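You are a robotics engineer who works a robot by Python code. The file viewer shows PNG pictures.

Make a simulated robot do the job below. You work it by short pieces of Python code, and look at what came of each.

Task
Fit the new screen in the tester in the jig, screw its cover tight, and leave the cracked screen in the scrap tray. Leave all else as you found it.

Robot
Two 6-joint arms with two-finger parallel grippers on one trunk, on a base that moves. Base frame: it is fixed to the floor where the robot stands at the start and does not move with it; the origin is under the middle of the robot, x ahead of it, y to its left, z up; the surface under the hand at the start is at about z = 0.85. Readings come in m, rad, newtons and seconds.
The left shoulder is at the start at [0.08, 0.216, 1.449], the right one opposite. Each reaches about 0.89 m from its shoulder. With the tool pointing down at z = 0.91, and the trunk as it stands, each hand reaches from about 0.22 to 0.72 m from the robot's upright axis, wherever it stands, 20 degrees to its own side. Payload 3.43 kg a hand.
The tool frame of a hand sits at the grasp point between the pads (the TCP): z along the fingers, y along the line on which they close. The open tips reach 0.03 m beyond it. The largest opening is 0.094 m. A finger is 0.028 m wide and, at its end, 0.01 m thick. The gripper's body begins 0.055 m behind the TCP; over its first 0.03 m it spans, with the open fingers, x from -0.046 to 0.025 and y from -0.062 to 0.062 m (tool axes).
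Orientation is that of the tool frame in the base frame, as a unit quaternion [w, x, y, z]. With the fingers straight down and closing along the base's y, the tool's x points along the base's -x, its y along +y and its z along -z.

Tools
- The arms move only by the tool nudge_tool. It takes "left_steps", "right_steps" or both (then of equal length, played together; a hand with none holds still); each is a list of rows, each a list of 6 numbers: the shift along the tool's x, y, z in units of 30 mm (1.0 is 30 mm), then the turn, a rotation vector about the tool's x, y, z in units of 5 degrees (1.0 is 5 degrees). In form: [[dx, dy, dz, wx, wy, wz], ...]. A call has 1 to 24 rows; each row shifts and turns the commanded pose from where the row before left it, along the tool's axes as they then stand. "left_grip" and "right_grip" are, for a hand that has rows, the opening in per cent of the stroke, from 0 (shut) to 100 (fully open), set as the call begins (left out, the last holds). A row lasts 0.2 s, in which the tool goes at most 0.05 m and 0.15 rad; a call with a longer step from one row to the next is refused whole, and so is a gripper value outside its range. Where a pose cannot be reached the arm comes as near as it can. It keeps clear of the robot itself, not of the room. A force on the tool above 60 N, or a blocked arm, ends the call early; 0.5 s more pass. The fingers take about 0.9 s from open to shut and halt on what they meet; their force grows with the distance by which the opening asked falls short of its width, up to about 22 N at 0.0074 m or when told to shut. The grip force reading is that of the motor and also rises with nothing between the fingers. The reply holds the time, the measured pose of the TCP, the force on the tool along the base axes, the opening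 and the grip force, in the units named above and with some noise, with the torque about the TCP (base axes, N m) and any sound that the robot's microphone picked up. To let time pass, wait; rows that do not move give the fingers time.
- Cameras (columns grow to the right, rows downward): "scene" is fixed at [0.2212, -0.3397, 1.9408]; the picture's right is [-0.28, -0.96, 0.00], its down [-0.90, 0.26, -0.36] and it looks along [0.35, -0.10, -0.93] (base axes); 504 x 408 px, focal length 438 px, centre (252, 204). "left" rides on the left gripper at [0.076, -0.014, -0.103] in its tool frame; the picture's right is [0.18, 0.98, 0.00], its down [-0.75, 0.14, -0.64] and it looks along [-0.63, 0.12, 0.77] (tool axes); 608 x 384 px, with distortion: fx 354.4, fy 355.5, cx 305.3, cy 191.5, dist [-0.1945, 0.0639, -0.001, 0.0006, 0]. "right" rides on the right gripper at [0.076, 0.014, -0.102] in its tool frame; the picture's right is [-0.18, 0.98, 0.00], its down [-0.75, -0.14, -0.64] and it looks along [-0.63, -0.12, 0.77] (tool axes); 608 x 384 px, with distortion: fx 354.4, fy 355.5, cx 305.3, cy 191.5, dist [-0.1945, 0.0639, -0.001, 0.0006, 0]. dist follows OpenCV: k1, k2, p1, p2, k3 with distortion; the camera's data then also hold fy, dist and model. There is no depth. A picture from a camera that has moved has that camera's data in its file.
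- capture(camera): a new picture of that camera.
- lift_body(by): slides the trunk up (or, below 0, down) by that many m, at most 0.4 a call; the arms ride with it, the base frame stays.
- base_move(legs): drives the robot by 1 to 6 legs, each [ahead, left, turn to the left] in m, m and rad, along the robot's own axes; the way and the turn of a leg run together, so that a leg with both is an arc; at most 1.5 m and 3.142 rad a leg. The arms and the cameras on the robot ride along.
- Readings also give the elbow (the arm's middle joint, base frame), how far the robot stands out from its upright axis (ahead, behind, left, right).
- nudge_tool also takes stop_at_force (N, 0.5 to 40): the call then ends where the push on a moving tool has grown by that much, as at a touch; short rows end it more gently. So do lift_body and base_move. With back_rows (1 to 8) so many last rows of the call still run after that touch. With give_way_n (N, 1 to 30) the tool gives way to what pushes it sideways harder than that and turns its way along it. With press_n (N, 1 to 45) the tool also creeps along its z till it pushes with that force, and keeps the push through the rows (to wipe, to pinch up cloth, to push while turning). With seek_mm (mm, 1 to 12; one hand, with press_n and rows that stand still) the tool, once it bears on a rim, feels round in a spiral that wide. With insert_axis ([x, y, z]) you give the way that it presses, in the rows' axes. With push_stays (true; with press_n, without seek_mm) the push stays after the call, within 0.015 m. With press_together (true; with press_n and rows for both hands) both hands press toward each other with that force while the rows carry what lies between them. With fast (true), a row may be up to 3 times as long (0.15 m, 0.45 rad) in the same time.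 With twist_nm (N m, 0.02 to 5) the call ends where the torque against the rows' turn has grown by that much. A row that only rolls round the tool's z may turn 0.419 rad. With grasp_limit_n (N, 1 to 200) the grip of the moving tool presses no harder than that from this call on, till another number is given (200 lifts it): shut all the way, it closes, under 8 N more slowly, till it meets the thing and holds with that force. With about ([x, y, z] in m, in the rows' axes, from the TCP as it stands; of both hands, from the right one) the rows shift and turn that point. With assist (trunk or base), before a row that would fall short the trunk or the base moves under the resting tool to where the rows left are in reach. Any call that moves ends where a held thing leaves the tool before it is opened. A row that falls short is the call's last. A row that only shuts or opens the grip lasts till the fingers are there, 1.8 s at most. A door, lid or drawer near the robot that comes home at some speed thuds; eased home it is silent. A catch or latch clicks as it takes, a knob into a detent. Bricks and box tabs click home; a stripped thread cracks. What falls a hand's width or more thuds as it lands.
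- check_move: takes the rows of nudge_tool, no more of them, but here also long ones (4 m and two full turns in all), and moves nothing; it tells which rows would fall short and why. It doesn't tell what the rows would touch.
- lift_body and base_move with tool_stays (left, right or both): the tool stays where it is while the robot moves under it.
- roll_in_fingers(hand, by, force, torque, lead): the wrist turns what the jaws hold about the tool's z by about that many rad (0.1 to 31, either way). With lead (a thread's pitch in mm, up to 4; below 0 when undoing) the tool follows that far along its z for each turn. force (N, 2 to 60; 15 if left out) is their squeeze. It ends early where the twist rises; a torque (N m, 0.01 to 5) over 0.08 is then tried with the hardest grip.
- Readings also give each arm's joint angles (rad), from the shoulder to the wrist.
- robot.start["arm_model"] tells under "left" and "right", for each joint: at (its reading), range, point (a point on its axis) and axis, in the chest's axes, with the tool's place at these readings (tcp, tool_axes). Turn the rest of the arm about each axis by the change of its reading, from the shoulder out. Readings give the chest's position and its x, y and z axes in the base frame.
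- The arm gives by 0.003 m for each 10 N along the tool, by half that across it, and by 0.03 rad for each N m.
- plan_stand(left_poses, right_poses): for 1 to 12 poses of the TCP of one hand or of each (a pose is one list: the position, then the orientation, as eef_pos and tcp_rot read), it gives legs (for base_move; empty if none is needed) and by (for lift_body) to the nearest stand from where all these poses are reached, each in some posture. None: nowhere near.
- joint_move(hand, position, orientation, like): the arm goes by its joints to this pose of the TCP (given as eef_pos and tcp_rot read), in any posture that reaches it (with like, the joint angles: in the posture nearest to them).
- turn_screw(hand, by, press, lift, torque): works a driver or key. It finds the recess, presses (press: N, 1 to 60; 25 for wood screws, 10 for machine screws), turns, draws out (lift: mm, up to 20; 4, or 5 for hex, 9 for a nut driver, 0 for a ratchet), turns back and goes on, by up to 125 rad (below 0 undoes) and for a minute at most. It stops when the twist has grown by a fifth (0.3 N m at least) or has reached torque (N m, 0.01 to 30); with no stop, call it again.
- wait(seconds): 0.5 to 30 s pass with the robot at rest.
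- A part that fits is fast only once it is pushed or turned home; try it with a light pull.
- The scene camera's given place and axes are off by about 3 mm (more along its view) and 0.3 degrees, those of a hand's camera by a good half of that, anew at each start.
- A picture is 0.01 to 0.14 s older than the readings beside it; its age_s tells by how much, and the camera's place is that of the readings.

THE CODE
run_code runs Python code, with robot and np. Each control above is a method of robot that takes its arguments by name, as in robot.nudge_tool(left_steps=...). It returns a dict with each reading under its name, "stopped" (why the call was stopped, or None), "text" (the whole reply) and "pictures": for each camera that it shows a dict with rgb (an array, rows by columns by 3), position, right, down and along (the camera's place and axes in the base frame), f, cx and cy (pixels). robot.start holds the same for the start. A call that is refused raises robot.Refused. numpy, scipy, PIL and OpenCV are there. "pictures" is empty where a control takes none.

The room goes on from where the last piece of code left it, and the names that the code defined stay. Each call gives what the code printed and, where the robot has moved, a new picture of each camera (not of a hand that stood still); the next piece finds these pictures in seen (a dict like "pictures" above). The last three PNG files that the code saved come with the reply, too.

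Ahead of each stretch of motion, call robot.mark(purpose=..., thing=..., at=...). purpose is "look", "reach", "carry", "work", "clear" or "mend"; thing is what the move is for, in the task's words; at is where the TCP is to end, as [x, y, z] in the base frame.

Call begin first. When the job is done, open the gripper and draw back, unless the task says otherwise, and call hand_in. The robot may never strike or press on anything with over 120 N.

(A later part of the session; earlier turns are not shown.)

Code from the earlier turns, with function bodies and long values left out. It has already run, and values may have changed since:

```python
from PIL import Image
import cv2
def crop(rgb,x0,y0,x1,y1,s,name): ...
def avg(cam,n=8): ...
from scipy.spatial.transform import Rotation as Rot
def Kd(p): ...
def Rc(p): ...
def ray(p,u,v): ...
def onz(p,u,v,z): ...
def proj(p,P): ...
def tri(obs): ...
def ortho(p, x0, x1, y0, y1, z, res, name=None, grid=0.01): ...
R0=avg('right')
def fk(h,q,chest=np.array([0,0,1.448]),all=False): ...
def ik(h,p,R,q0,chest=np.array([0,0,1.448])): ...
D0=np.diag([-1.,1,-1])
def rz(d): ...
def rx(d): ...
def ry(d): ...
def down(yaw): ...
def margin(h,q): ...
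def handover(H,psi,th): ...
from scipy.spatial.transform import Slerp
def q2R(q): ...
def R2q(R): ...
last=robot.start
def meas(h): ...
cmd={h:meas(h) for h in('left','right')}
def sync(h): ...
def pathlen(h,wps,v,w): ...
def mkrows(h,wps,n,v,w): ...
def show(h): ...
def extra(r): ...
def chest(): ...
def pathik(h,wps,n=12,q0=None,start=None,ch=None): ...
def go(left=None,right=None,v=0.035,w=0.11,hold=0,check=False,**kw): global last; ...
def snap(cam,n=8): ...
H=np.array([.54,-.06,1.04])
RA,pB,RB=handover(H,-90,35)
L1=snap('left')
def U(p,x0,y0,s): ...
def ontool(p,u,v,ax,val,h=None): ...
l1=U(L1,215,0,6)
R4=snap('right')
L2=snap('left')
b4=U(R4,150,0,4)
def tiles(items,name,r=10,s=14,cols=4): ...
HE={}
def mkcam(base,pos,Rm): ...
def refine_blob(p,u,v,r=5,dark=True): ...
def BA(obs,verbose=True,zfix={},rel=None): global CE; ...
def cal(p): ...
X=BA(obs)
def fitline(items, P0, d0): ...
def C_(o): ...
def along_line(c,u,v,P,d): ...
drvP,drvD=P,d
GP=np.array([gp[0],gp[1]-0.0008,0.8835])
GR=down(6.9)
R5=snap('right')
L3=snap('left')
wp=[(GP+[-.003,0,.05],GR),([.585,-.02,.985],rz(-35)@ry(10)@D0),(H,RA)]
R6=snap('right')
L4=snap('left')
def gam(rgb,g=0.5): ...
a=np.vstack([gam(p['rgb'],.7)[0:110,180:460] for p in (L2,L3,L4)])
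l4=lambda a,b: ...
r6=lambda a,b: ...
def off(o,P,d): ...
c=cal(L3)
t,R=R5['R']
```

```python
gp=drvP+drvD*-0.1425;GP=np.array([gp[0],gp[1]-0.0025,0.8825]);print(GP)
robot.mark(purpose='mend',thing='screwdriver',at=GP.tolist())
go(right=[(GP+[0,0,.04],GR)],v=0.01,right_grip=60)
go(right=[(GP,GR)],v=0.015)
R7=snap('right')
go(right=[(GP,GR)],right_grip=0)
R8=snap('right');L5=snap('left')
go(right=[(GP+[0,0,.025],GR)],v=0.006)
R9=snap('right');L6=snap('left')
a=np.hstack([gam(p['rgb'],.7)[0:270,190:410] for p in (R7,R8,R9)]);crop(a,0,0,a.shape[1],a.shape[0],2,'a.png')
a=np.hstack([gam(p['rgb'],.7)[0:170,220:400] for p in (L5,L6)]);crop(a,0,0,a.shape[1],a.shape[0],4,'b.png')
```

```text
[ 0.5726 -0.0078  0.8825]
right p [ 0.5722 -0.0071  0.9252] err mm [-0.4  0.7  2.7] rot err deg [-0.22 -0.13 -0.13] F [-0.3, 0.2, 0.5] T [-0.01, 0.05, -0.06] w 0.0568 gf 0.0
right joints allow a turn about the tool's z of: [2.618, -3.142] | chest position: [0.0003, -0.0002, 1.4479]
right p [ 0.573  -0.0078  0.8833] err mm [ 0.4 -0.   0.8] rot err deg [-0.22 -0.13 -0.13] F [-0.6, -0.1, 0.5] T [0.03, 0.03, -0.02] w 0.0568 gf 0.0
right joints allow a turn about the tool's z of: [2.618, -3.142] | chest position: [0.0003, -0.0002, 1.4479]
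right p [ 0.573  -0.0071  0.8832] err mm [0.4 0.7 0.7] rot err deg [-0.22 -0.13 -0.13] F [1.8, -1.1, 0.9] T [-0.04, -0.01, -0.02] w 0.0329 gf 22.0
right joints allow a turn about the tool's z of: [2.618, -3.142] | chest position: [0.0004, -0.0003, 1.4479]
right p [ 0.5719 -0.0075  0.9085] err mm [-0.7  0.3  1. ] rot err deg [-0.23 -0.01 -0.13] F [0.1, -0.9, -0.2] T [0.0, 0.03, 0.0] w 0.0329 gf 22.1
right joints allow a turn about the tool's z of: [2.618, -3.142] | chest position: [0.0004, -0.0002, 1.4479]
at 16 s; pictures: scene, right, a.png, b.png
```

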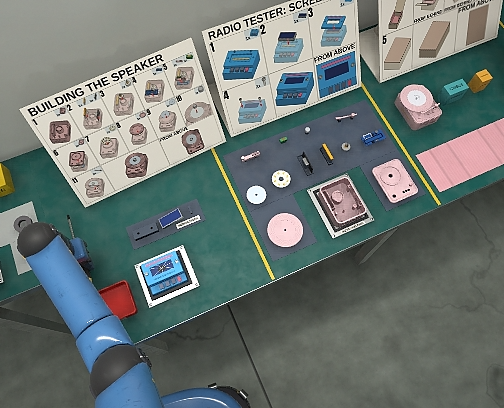

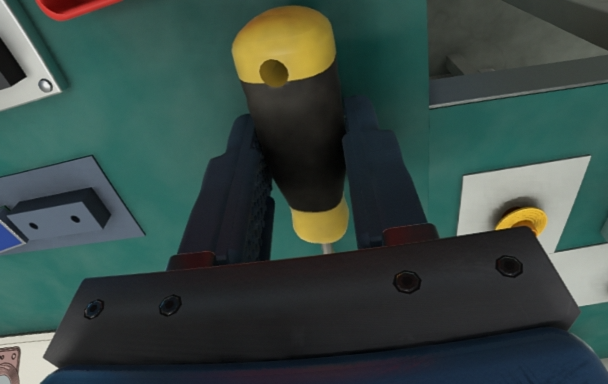

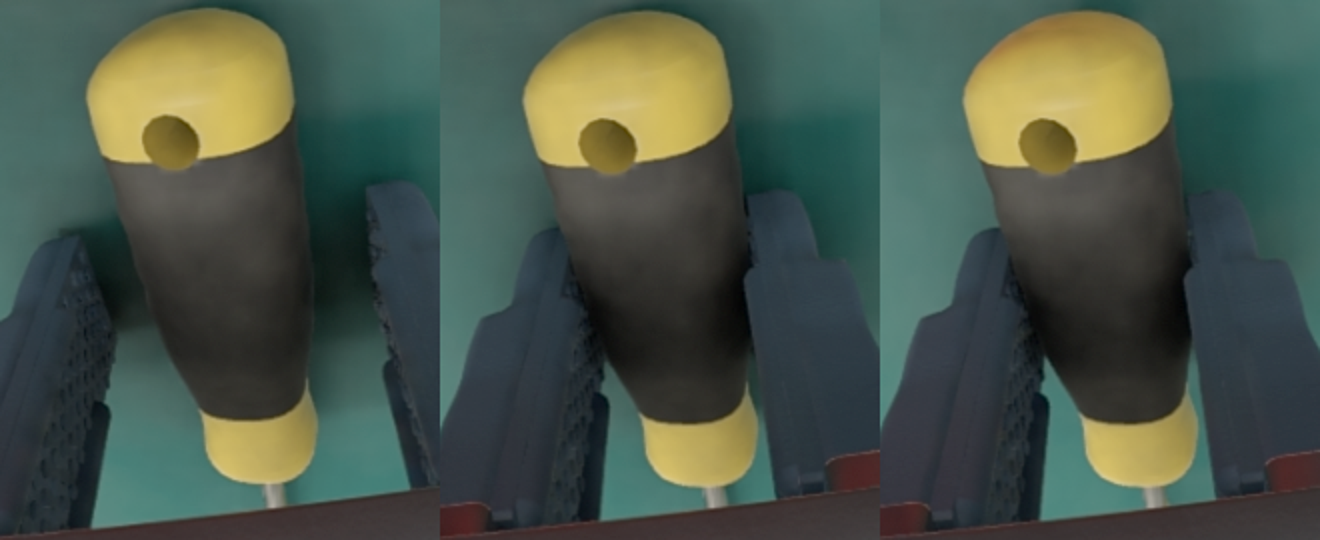

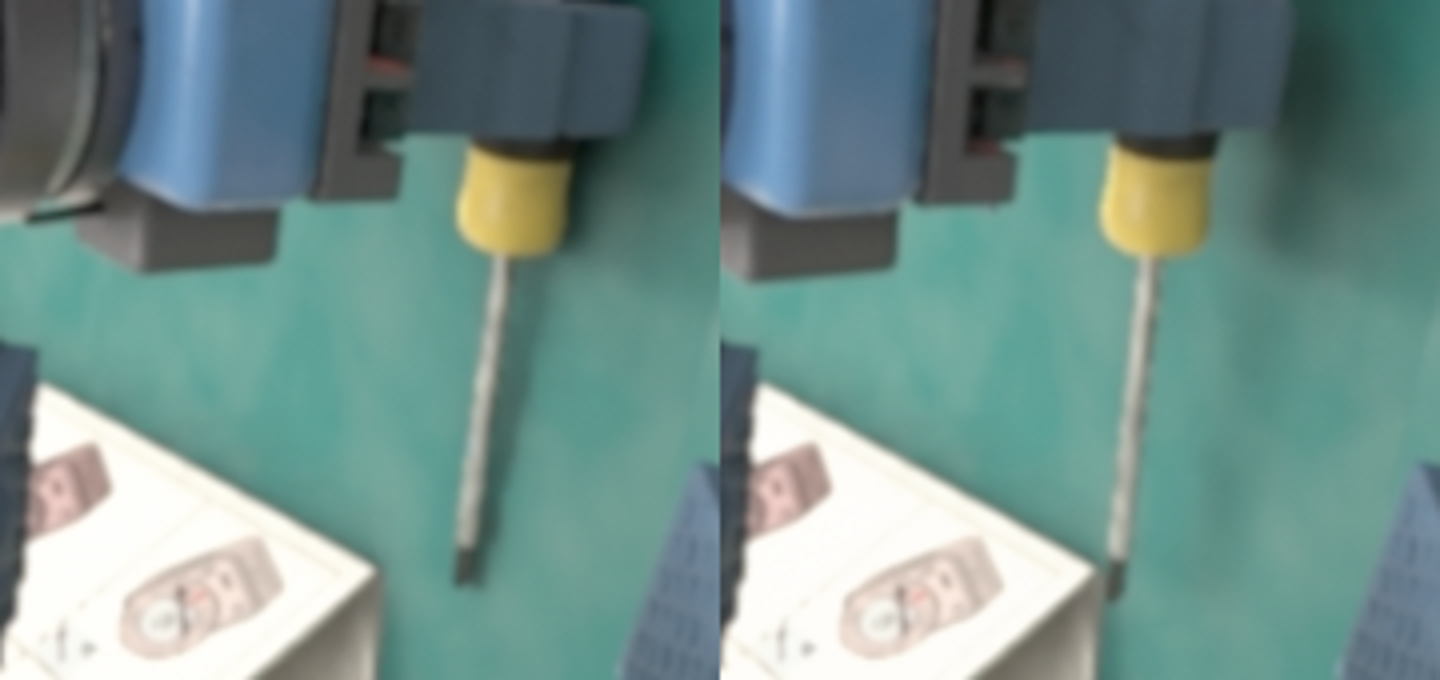

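```python
H=np.array([.55,-.055,1.04]);RA,pB,RB=handover(H,-90,30.6)
wp=[(GP+[0,0,.055],GR),([.575,-.02,.985],rz(-35)@ry(8)@D0),(H,RA)]
print(pathik('right',wp,20))
robot.mark(purpose='carry',thing='screwdriver',at=H.tolist())
go(right=wp,v=0.02,w=0.10)
R10=snap('right');L7=snap('left');S3=snap('scene')
crop(L7['rgb'],150,0,470,200,4,'a.png')
```

```text
(array([0.4 , 0.34, 0.31, 0.29, 0.26, 0.24, 0.21, 0.19, 0.17, 0.15, 0.14, 0.12, 0.12, 0.11, 0.11, 0.11, 0.12, 0.13, 0.14, 0.15]), array([-0.12,  0.38,  0.  ,  1.6 ,  0.56, -1.86,  1.88]))
right p [ 0.5503 -0.0551  1.0415] err mm [ 0.3 -0.1  1.5] rot err deg [-0.09 -0.16 -0.04] F [-0.5, -0.1, -1.4] T [-0.03, 0.0, 0.0] w 0.0329 gf 22.0
right joints allow a turn about the tool's z of: [1.047, -4.887] | chest position: [0.0002, -0.0004, 1.4479]
at 20 s; pictures: scene, right, a.png
```

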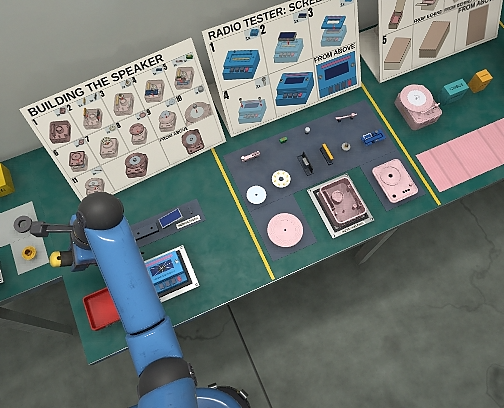

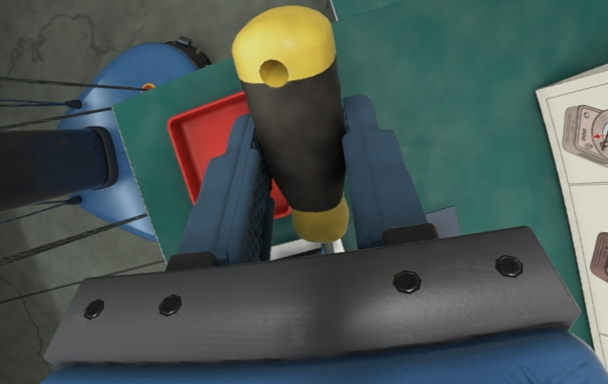

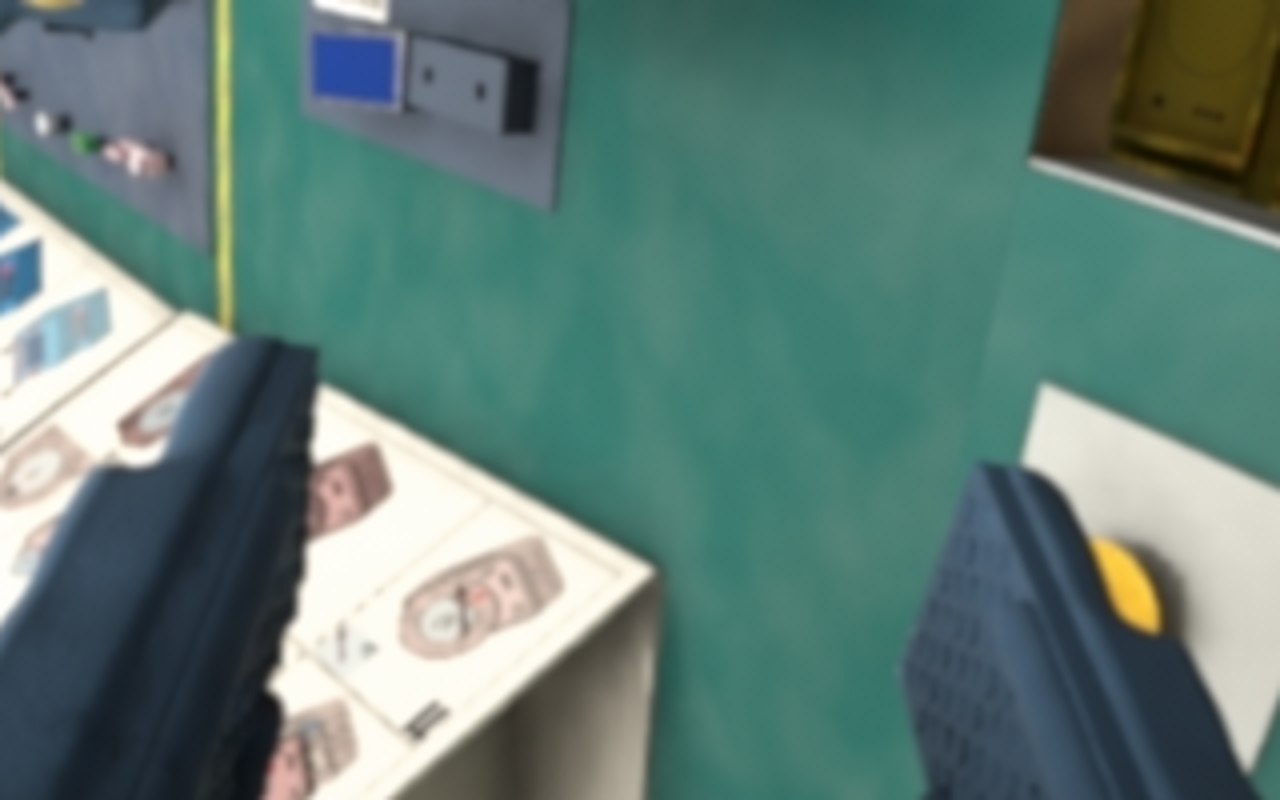

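```python
dA=np.array([-np.cos(np.radians(4.4)),0,np.sin(np.radians(4.4))])
Ht=H+[0,0,.001]
d=RA@dA;c=Ht+RA@np.array([0,0,.016]);xB=np.array([-1.,0,0]);RB=np.stack([xB,np.cross(d,xB),d],1);pB=c-d*0.047
print(pB,RB)
robot.mark(purpose='reach',thing='screwdriver',at=pB.tolist())
go(left=[(pB-d*.075,RB),(pB-d*.055,RB)],v=0.03,left_grip=58)
L8=snap('left');R11=snap('right');S4=snap('scene')
def overlay(p,segs,box,s,name=None,g=0.7):
    x0,y0,x1,y1=box;im=cv2.resize(gam(p['rgb'],g)[y0:y1,x0:x1],None,fx=s,fy=s,interpolation=cv2.INTER_CUBIC);c=cal(p)
    for sg in segs:
        uv=((proj(c,sg)-[x0,y0]+.5)*s-.5)
        if len(uv)==1: cv2.circle(im,tuple(np.round(uv[0]).astype(int).tolist()),2,(255,0,0),-1)
        else: cv2.polylines(im,[np.round(uv*16).astype(np.int32)],False,(255,0,0),1,cv2.LINE_AA,4)
    if name: Image.fromarray(im).save(name)
    return im
def circ(c,n,r):
    n=np.array(n,float);e1=np.cross(n,[.3,.5,.8]);e1/=np.linalg.norm(e1);e2=np.cross(n,e1);a=np.linspace(0,2*np.pi,41)[:,None];return np.array(c)+r*(np.cos(a)*e1+np.sin(a)*e2)
def drv(butt,d): return [np.linspace(butt,butt+d*.209,20),circ(butt+d*.023,d,.016),circ(butt+d*.0845,d,.0122),circ(butt+d*.196,d,.0025)]
overlay(L8,drv(c-d*.0597,d),(150,0,450,200),4,'a.png');overlay(R11,drv(c-d*.0597,d),(150,0,450,270),3,'b.png');overlay(S4,drv(c-d*.0597,d),(0,180,200,340),5,'c.png');
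```

```text
[ 0.55   -0.0084  1.0542] [[-1.      0.      0.    ]
 [ 0.      0.5736 -0.8192]
 [ 0.     -0.8192 -0.5736]]
left p [0.5504 0.0385 1.0874] err mm [0.4 1.8 1.7] rot err deg [-0.18  0.   -0.  ] F [0.3, -0.5, 0.6] T [0.0, -0.03, 0.03] w 0.0549 gf 0.0
left joints allow a turn about the tool's z of: [3.316, -2.618] | chest position: [0.0006, -0.0004, 1.4479]
at 22 s; pictures: scene, left, a.png, b.png, c.png
```

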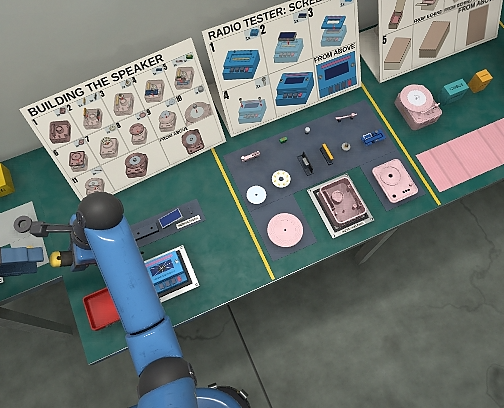

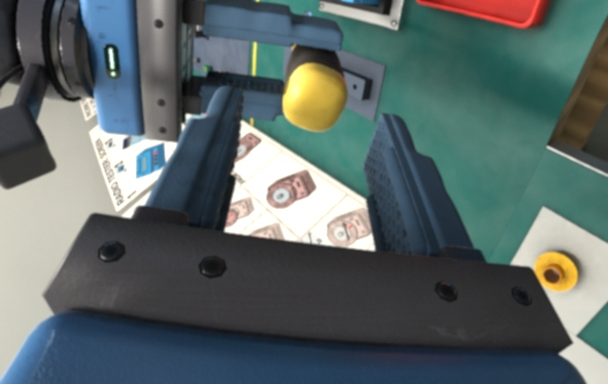

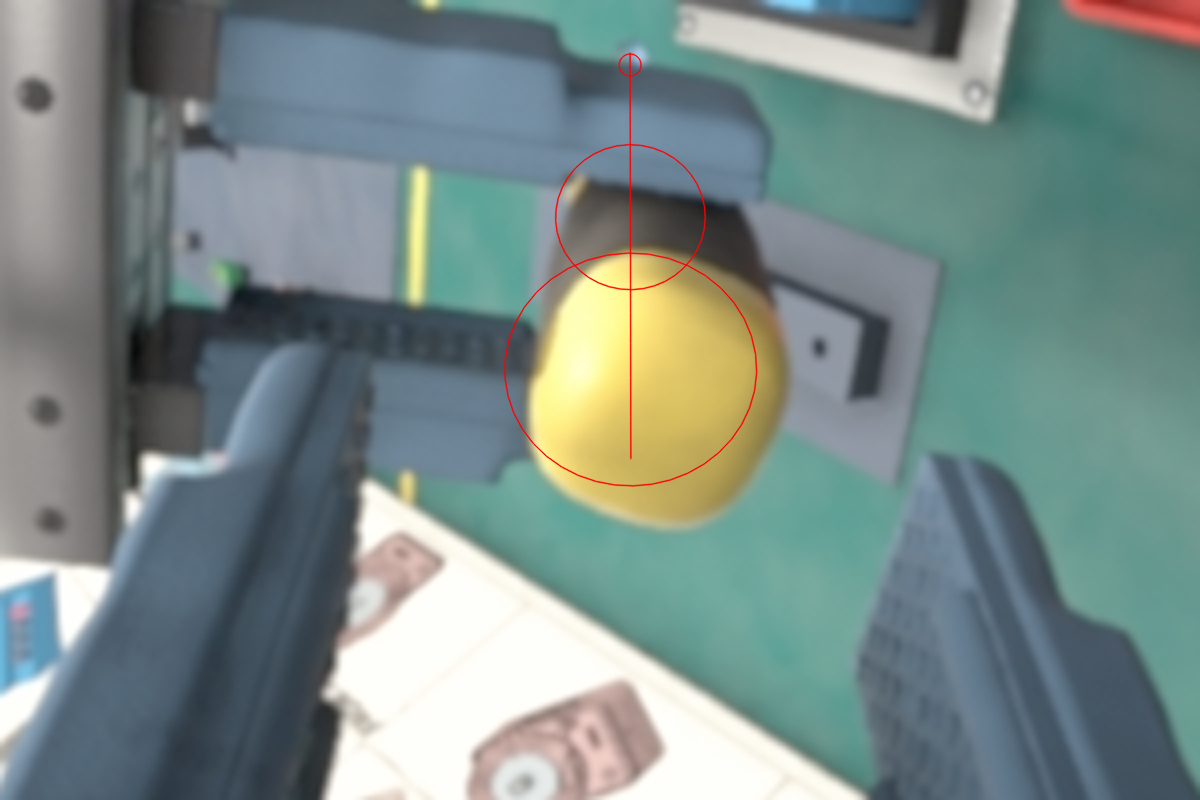

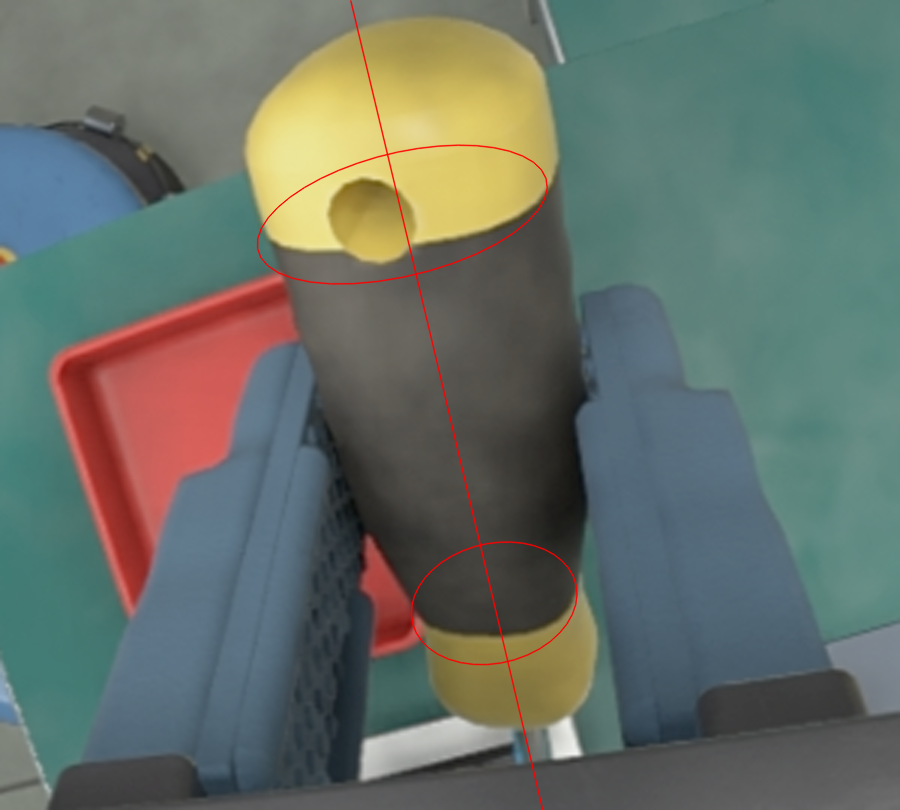

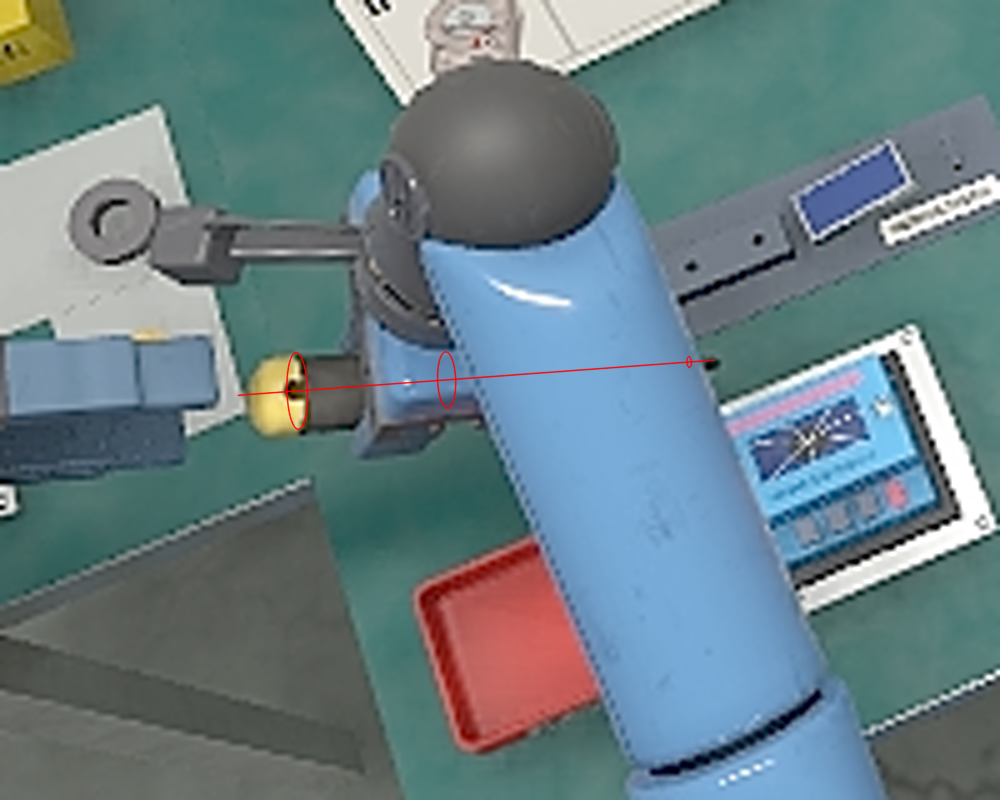

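```python
pB2=pB+RB[:,1]*0.0035+d*0.001;d2=d-RB[:,1]*0.0125;d2/=np.linalg.norm(d2);RB2=np.stack([xB,np.cross(d2,xB),d2],1)
go(left=[(pB2-d2*.04,RB2),(pB2,RB2)],v=0.012,stop_at_force=4)
L9=snap('left');R12=snap('right')
crop(gam(R12['rgb'],.7),150,0,450,270,3,'a.png');crop(gam(L9['rgb'],.7),150,0,450,270,3,'b.png')
```

```text
left p [ 0.5491 -0.0055  1.0526] err mm [-0.9  1.7  1.9] rot err deg [-0.08  0.15  0.05] F [-0.5, 0.9, -0.6] T [0.0, -0.03, 0.02] w 0.0549 gf 0.1
left joints allow a turn about the tool's z of: [3.142, -2.618] | chest position: [0.0004, -0.0004, 1.4479]
at 24 s; pictures: scene, left, a.png, b.png
```

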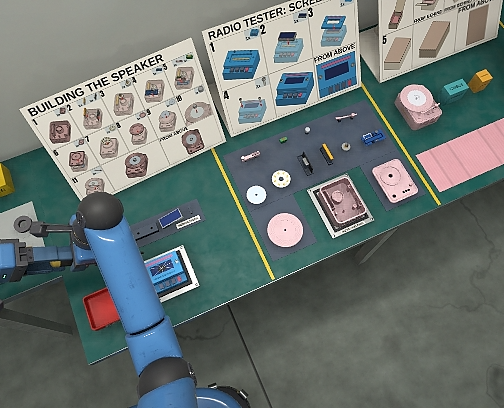

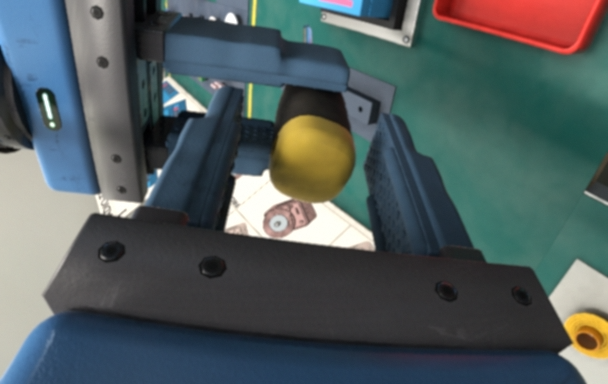

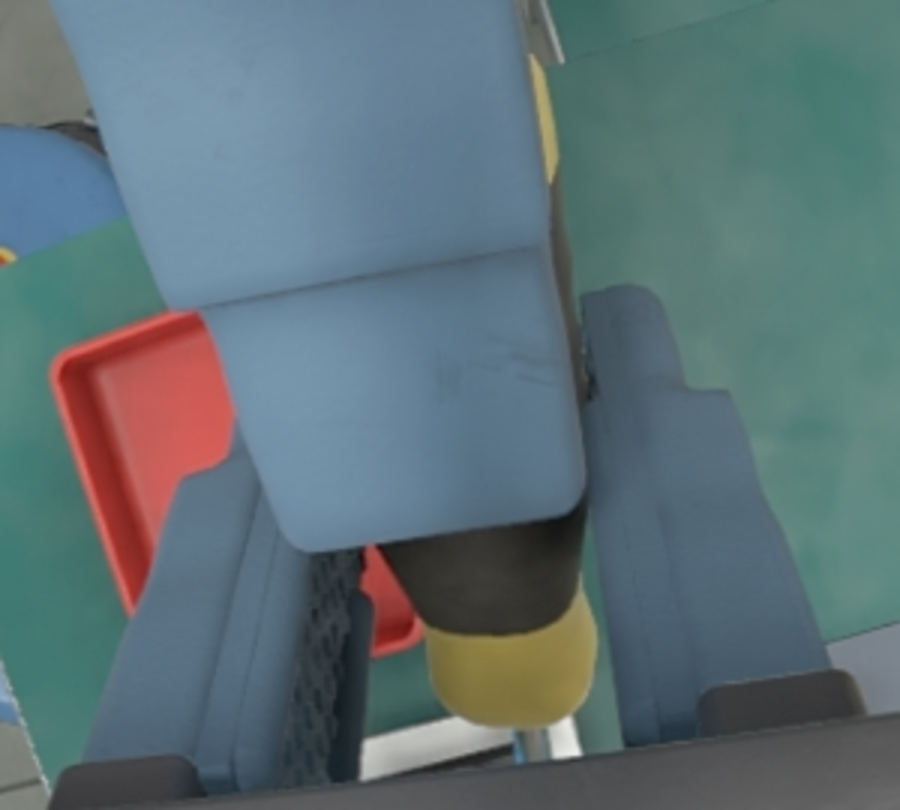

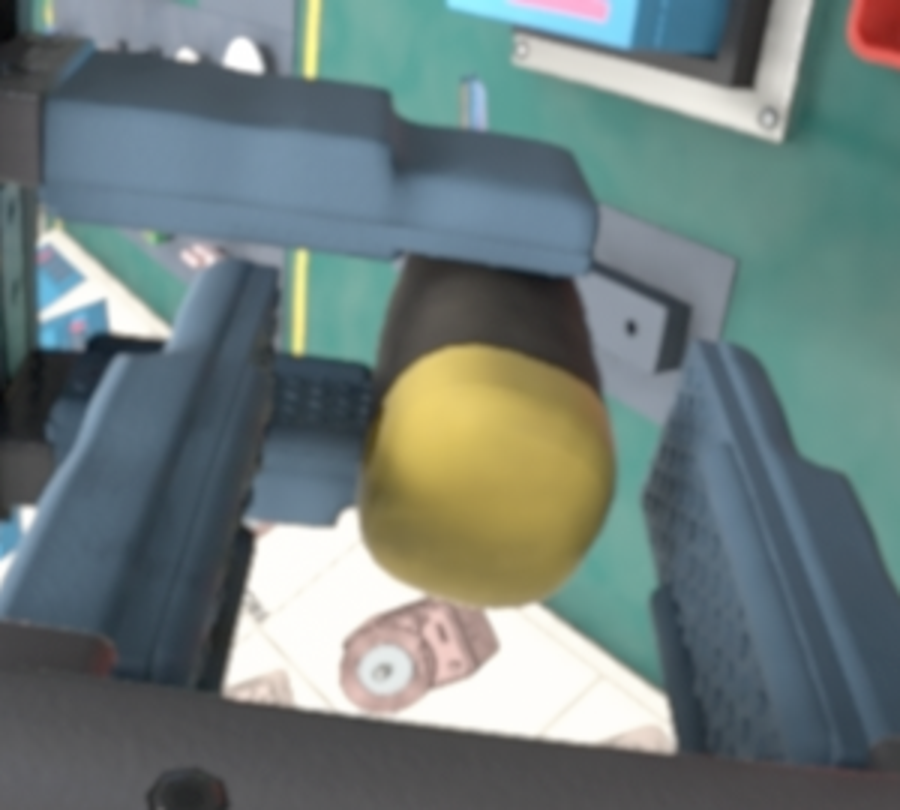

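```python
go(left=[cmd['left']],left_grip=0);show('right')
L10=snap('left');R13=snap('right')
t,R=L10['L'];overlay(L10,drv(t-R[:,2]*.0125,R[:,2]),(150,0,450,270),3,'a.png');
HO=dict(A=cmd['right'],B=cmd['left'],mA=meas('right'),mB=meas('left'))
```

```text
left p [ 0.5495 -0.0058  1.0521] err mm [-0.5  1.4  1.4] rot err deg [-0.08 -0.26  0.01] F [-0.3, 0.1, -0.8] T [0.03, -0.05, -0.04] w 0.0289 gf 22.5
left joints allow a turn about the tool's z of: [3.142, -2.618] | chest position: [0.0004, -0.0003, 1.4479]
right p [ 0.5507 -0.055   1.0418] err mm [0.7 0.  1.8] rot err deg [-0.19 -0.26  0.01] F [0.9, -0.3, 1.6] T [0.03, 0.07, -0.03] w 0.0329 gf 21.9
at 26 s; pictures: scene, left, a.png
```

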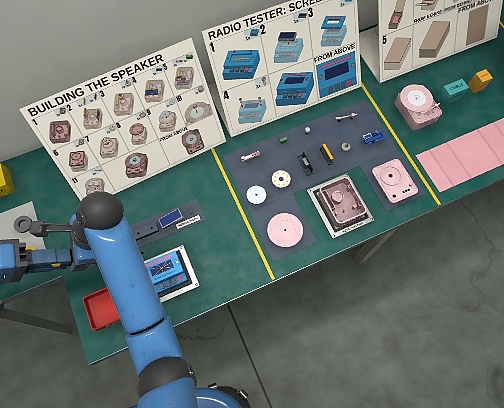

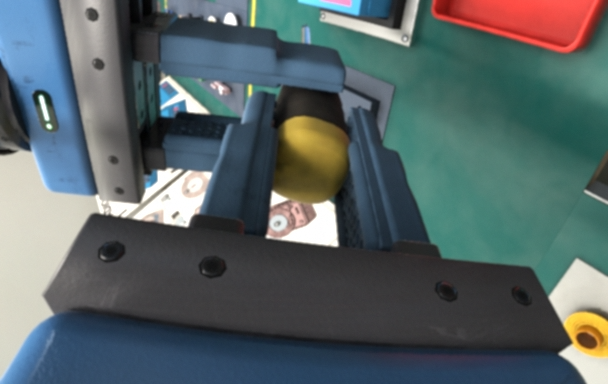

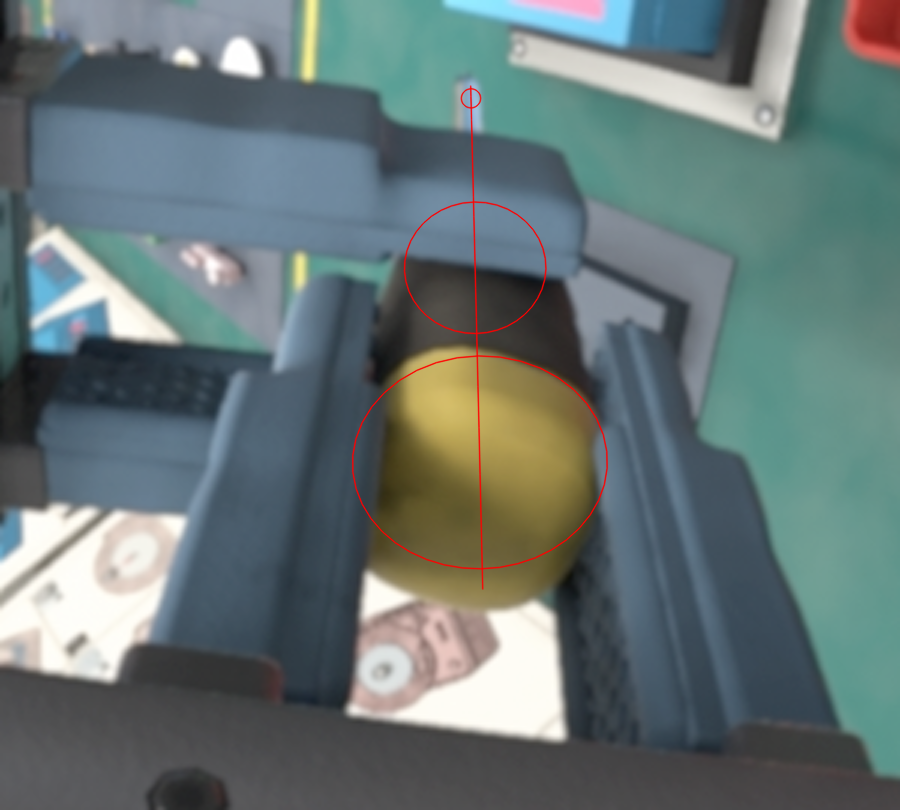

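```python
def camat(h,p,R):
    e=CE[h];t=HE[h][0]+HE[h][1].T@e[:3];Rm=Rot.from_rotvec(e[3:]).as_matrix()@HE[h][1]
    return mkcam(R0,np.array(p)+R@t,Rm@R.T)
WR=(np.array([.51,-.37,.95]),rx(28)@down(0))
for dz in (0,.045): print(proj(camat('right',WR[0]+[0,0,dz],WR[1]),[X['screwR'],X['screwL'],X['screwR']+[0,0,.06],X['screwL']+[0,0,.06]]))
wpA=[(H-RA[:,2]*.05,RA),([.57,-.2,1.05],rz(-60)@ry(25)@D0),WR]
print(pathik('right',wpA,22))
wpA=[(H-RA[:,2]*.04,RA),([.58,-.2,1.025],rx(30)@down(-60)),WR]
print(pathik('right',wpA,22))
```

```text
[[471.3861  59.4051]
 [548.2462  14.6733]
 [567.3767  91.6098]
 [657.9509  27.966 ]]
[[419.089   43.5059]
 [492.6808   5.2727]
 [492.1134  66.0924]
 [570.3349  18.2486]]
(array([ 0.11,  0.04, -0.01, -0.05, -0.08, -0.11, -0.14, -0.16, -0.16, -0.14, -0.12, -0.1 , -0.08, -0.06, -0.04, -0.01,  0.01,  0.03,  0.05,  0.06,
        0.08,  0.09]), array([ 0.53,  0.41,  0.  ,  1.28,  0.45, -1.92, -0.42]))
(array([0.11, 0.04, 0.04, 0.05, 0.05, 0.06, 0.06, 0.07, 0.08, 0.07, 0.07, 0.07, 0.06, 0.06, 0.06, 0.06, 0.07, 0.07, 0.07, 0.08, 0.09, 0.09]), array([ 0.53,  0.41,  0.  ,  1.28,  0.45, -1.92, -0.42]))
at 26 s; pictures: none, as the robot has not moved
```

```python
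WR=(np.array([.495,-.37,.945]),rx(28)@down(0))
wpA=[(H-RA[:,2]*.04,RA),([.58,-.2,1.025],rx(30)@down(-60)),WR]
print(pathik('right',wpA,22))
robot.mark(purpose='clear',thing='screwdriver',at=WR[0].tolist())
go(right=[cmd['right']],right_grip=58);show('left')
go(right=wpA,v=0.03)
L11=snap('left')
t,R=L11['L'];overlay(L11,drv(t-R[:,2]*.0105,R[:,2]),(230,0,390,160),6,'a.png');
```

```text
(array([0.11, 0.04, 0.04, 0.05, 0.05, 0.06, 0.06, 0.07, 0.08, 0.07, 0.07, 0.06, 0.06, 0.06, 0.06, 0.06, 0.06, 0.06, 0.06, 0.07, 0.08, 0.08]), array([ 0.54,  0.37,  0.  ,  1.32,  0.44, -1.93, -0.44]))
right p [ 0.5504 -0.0549  1.041 ] err mm [0.4 0.1 1. ] rot err deg [-0.27 -0.18  0.04] F [0.3, -0.1, -0.3] T [0.02, -0.01, 0.0] w 0.055 gf 0.1
right joints allow a turn about the tool's z of: [1.047, -4.887] | chest position: [0.0004, -0.0003, 1.4479]
left p [ 0.5499 -0.0059  1.0525] err mm [-0.1  1.3  1.8] rot err deg [-0.08 -0.26  0.01] F [0.0, 0.5, -0.1] T [0.07, 0.0, 0.03] w 0.0289 gf 21.8
right p [ 0.4935 -0.3689  0.9461] err mm [-1.5  1.1  1.1] rot err deg [-0.23 -0.08 -0.14] F [-0.7, 0.1, 0.1] T [0.0, -0.04, 0.0] w 0.055 gf 0.1
right joints allow a turn about the tool's z of: [3.316, -2.443] | chest position: [0.0003, -0.0003, 1.4479]
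at 30 s; pictures: scene, right, a.png
```

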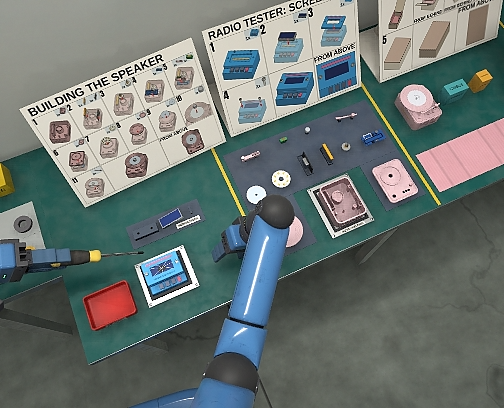

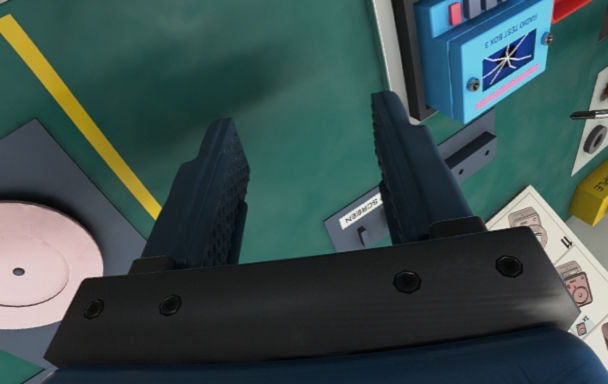

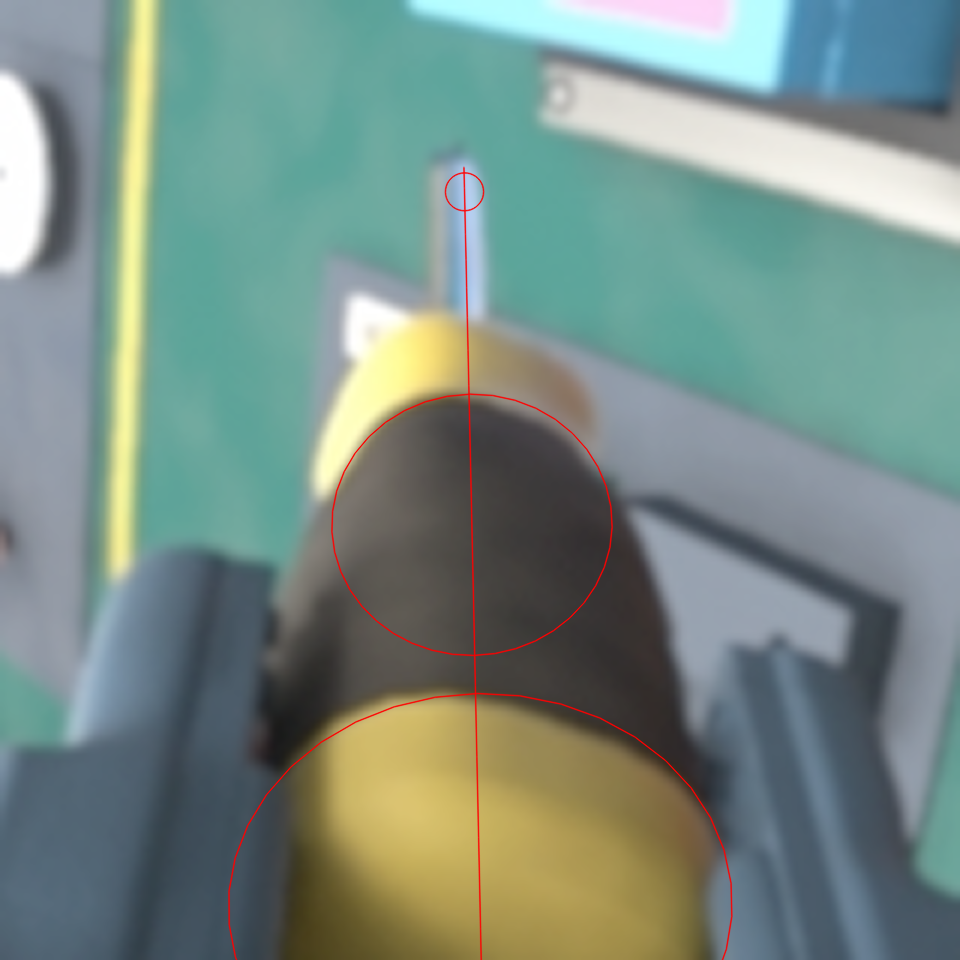

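```python
R14=snap('right')
def trunk(by,**kw):
    global last
    z0=last['chest position'][2];last=robot.lift_body(by=by,**kw);extra(last);dz=last['chest position'][2]-z0
    for h in cmd:
        if kw.get('tool_stays') not in (h,'both'): cmd[h]=(cmd[h][0]+[0,0,dz],cmd[h][1])
        show(h)
TL=0.199
tgt=X['screwL']+[0,-.0013,TL+.012]
robot.mark(purpose='carry',thing='screwdriver to the left cover screw',at=tgt.tolist())
trunk(0.045)
p0,R0_=cmd['left'];tip0=p0+R0_[:,2]*TL;tip1=tgt-[0,0,TL];sl=Slerp([0,1],Rot.from_matrix([R0_,D0]))
wp=[]
for s in np.linspace(0,1,6)[1:]:
    R=sl(s).as_matrix();wp.append((tip0+(tip1-tip0)*s-R[:,2]*TL,R))
print(pathik('left',wp,12))
go(left=wp,v=0.025,w=0.09)
L12=snap('left');R15=snap('right')
t,R=L12['L'];segs=drv(t-R[:,2]*.0105,R[:,2])+[circ(X[k],[0,0,1],.0038) for k in('screwL','screwR')]
overlay(L12,segs,(190,0,350,90),7,'a.png');overlay(R15,segs,(400,0,580,110),7,'b.png');overlay(R14,drv(L11['L'][0]-L11['L'][1][:,2]*.0105,L11['L'][1][:,2])+segs[-2:],(440,10,608,140),7,'c.png');
```

```text
chest position: [0.0022, 0.0006, 1.4926]
left p [ 0.5502 -0.0055  1.0959] err mm [0.2 1.7 0.5] rot err deg [-0.33 -0.15 -0.05] F [-0.3, 1.3, 0.3] T [0.07, -0.03, -0.01] w 0.0289 gf 22.1
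right p [ 0.4954 -0.3705  0.992 ] err mm [ 0.4 -0.5  2.3] rot err deg [-0.23 -0.06 -0.25] F [-1.0, 0.1, 0.3] T [0.0, 0.01, -0.06] w 0.055 gf 0.3
(array([0.36, 0.33, 0.28, 0.24, 0.2 , 0.16, 0.12, 0.09, 0.07, 0.06, 0.05, 0.05]), array([-0.72,  0.7 ,  0.  ,  1.25,  0.  , -1.95,  0.72]))
left p [ 0.5066 -0.159   1.1209] err mm [0.  3.1 2. ] rot err deg [-0.34 -0.23  0.23] F [0.6, 0.2, -0.2] T [0.0, 0.01, -0.01] w 0.0289 gf 21.8
left joints allow a turn about the tool's z of: [3.665, -2.269] | chest position: [0.0017, 0.0004, 1.4926]
at 34 s; pictures: scene, right, left, a.png, b.png, c.png
```

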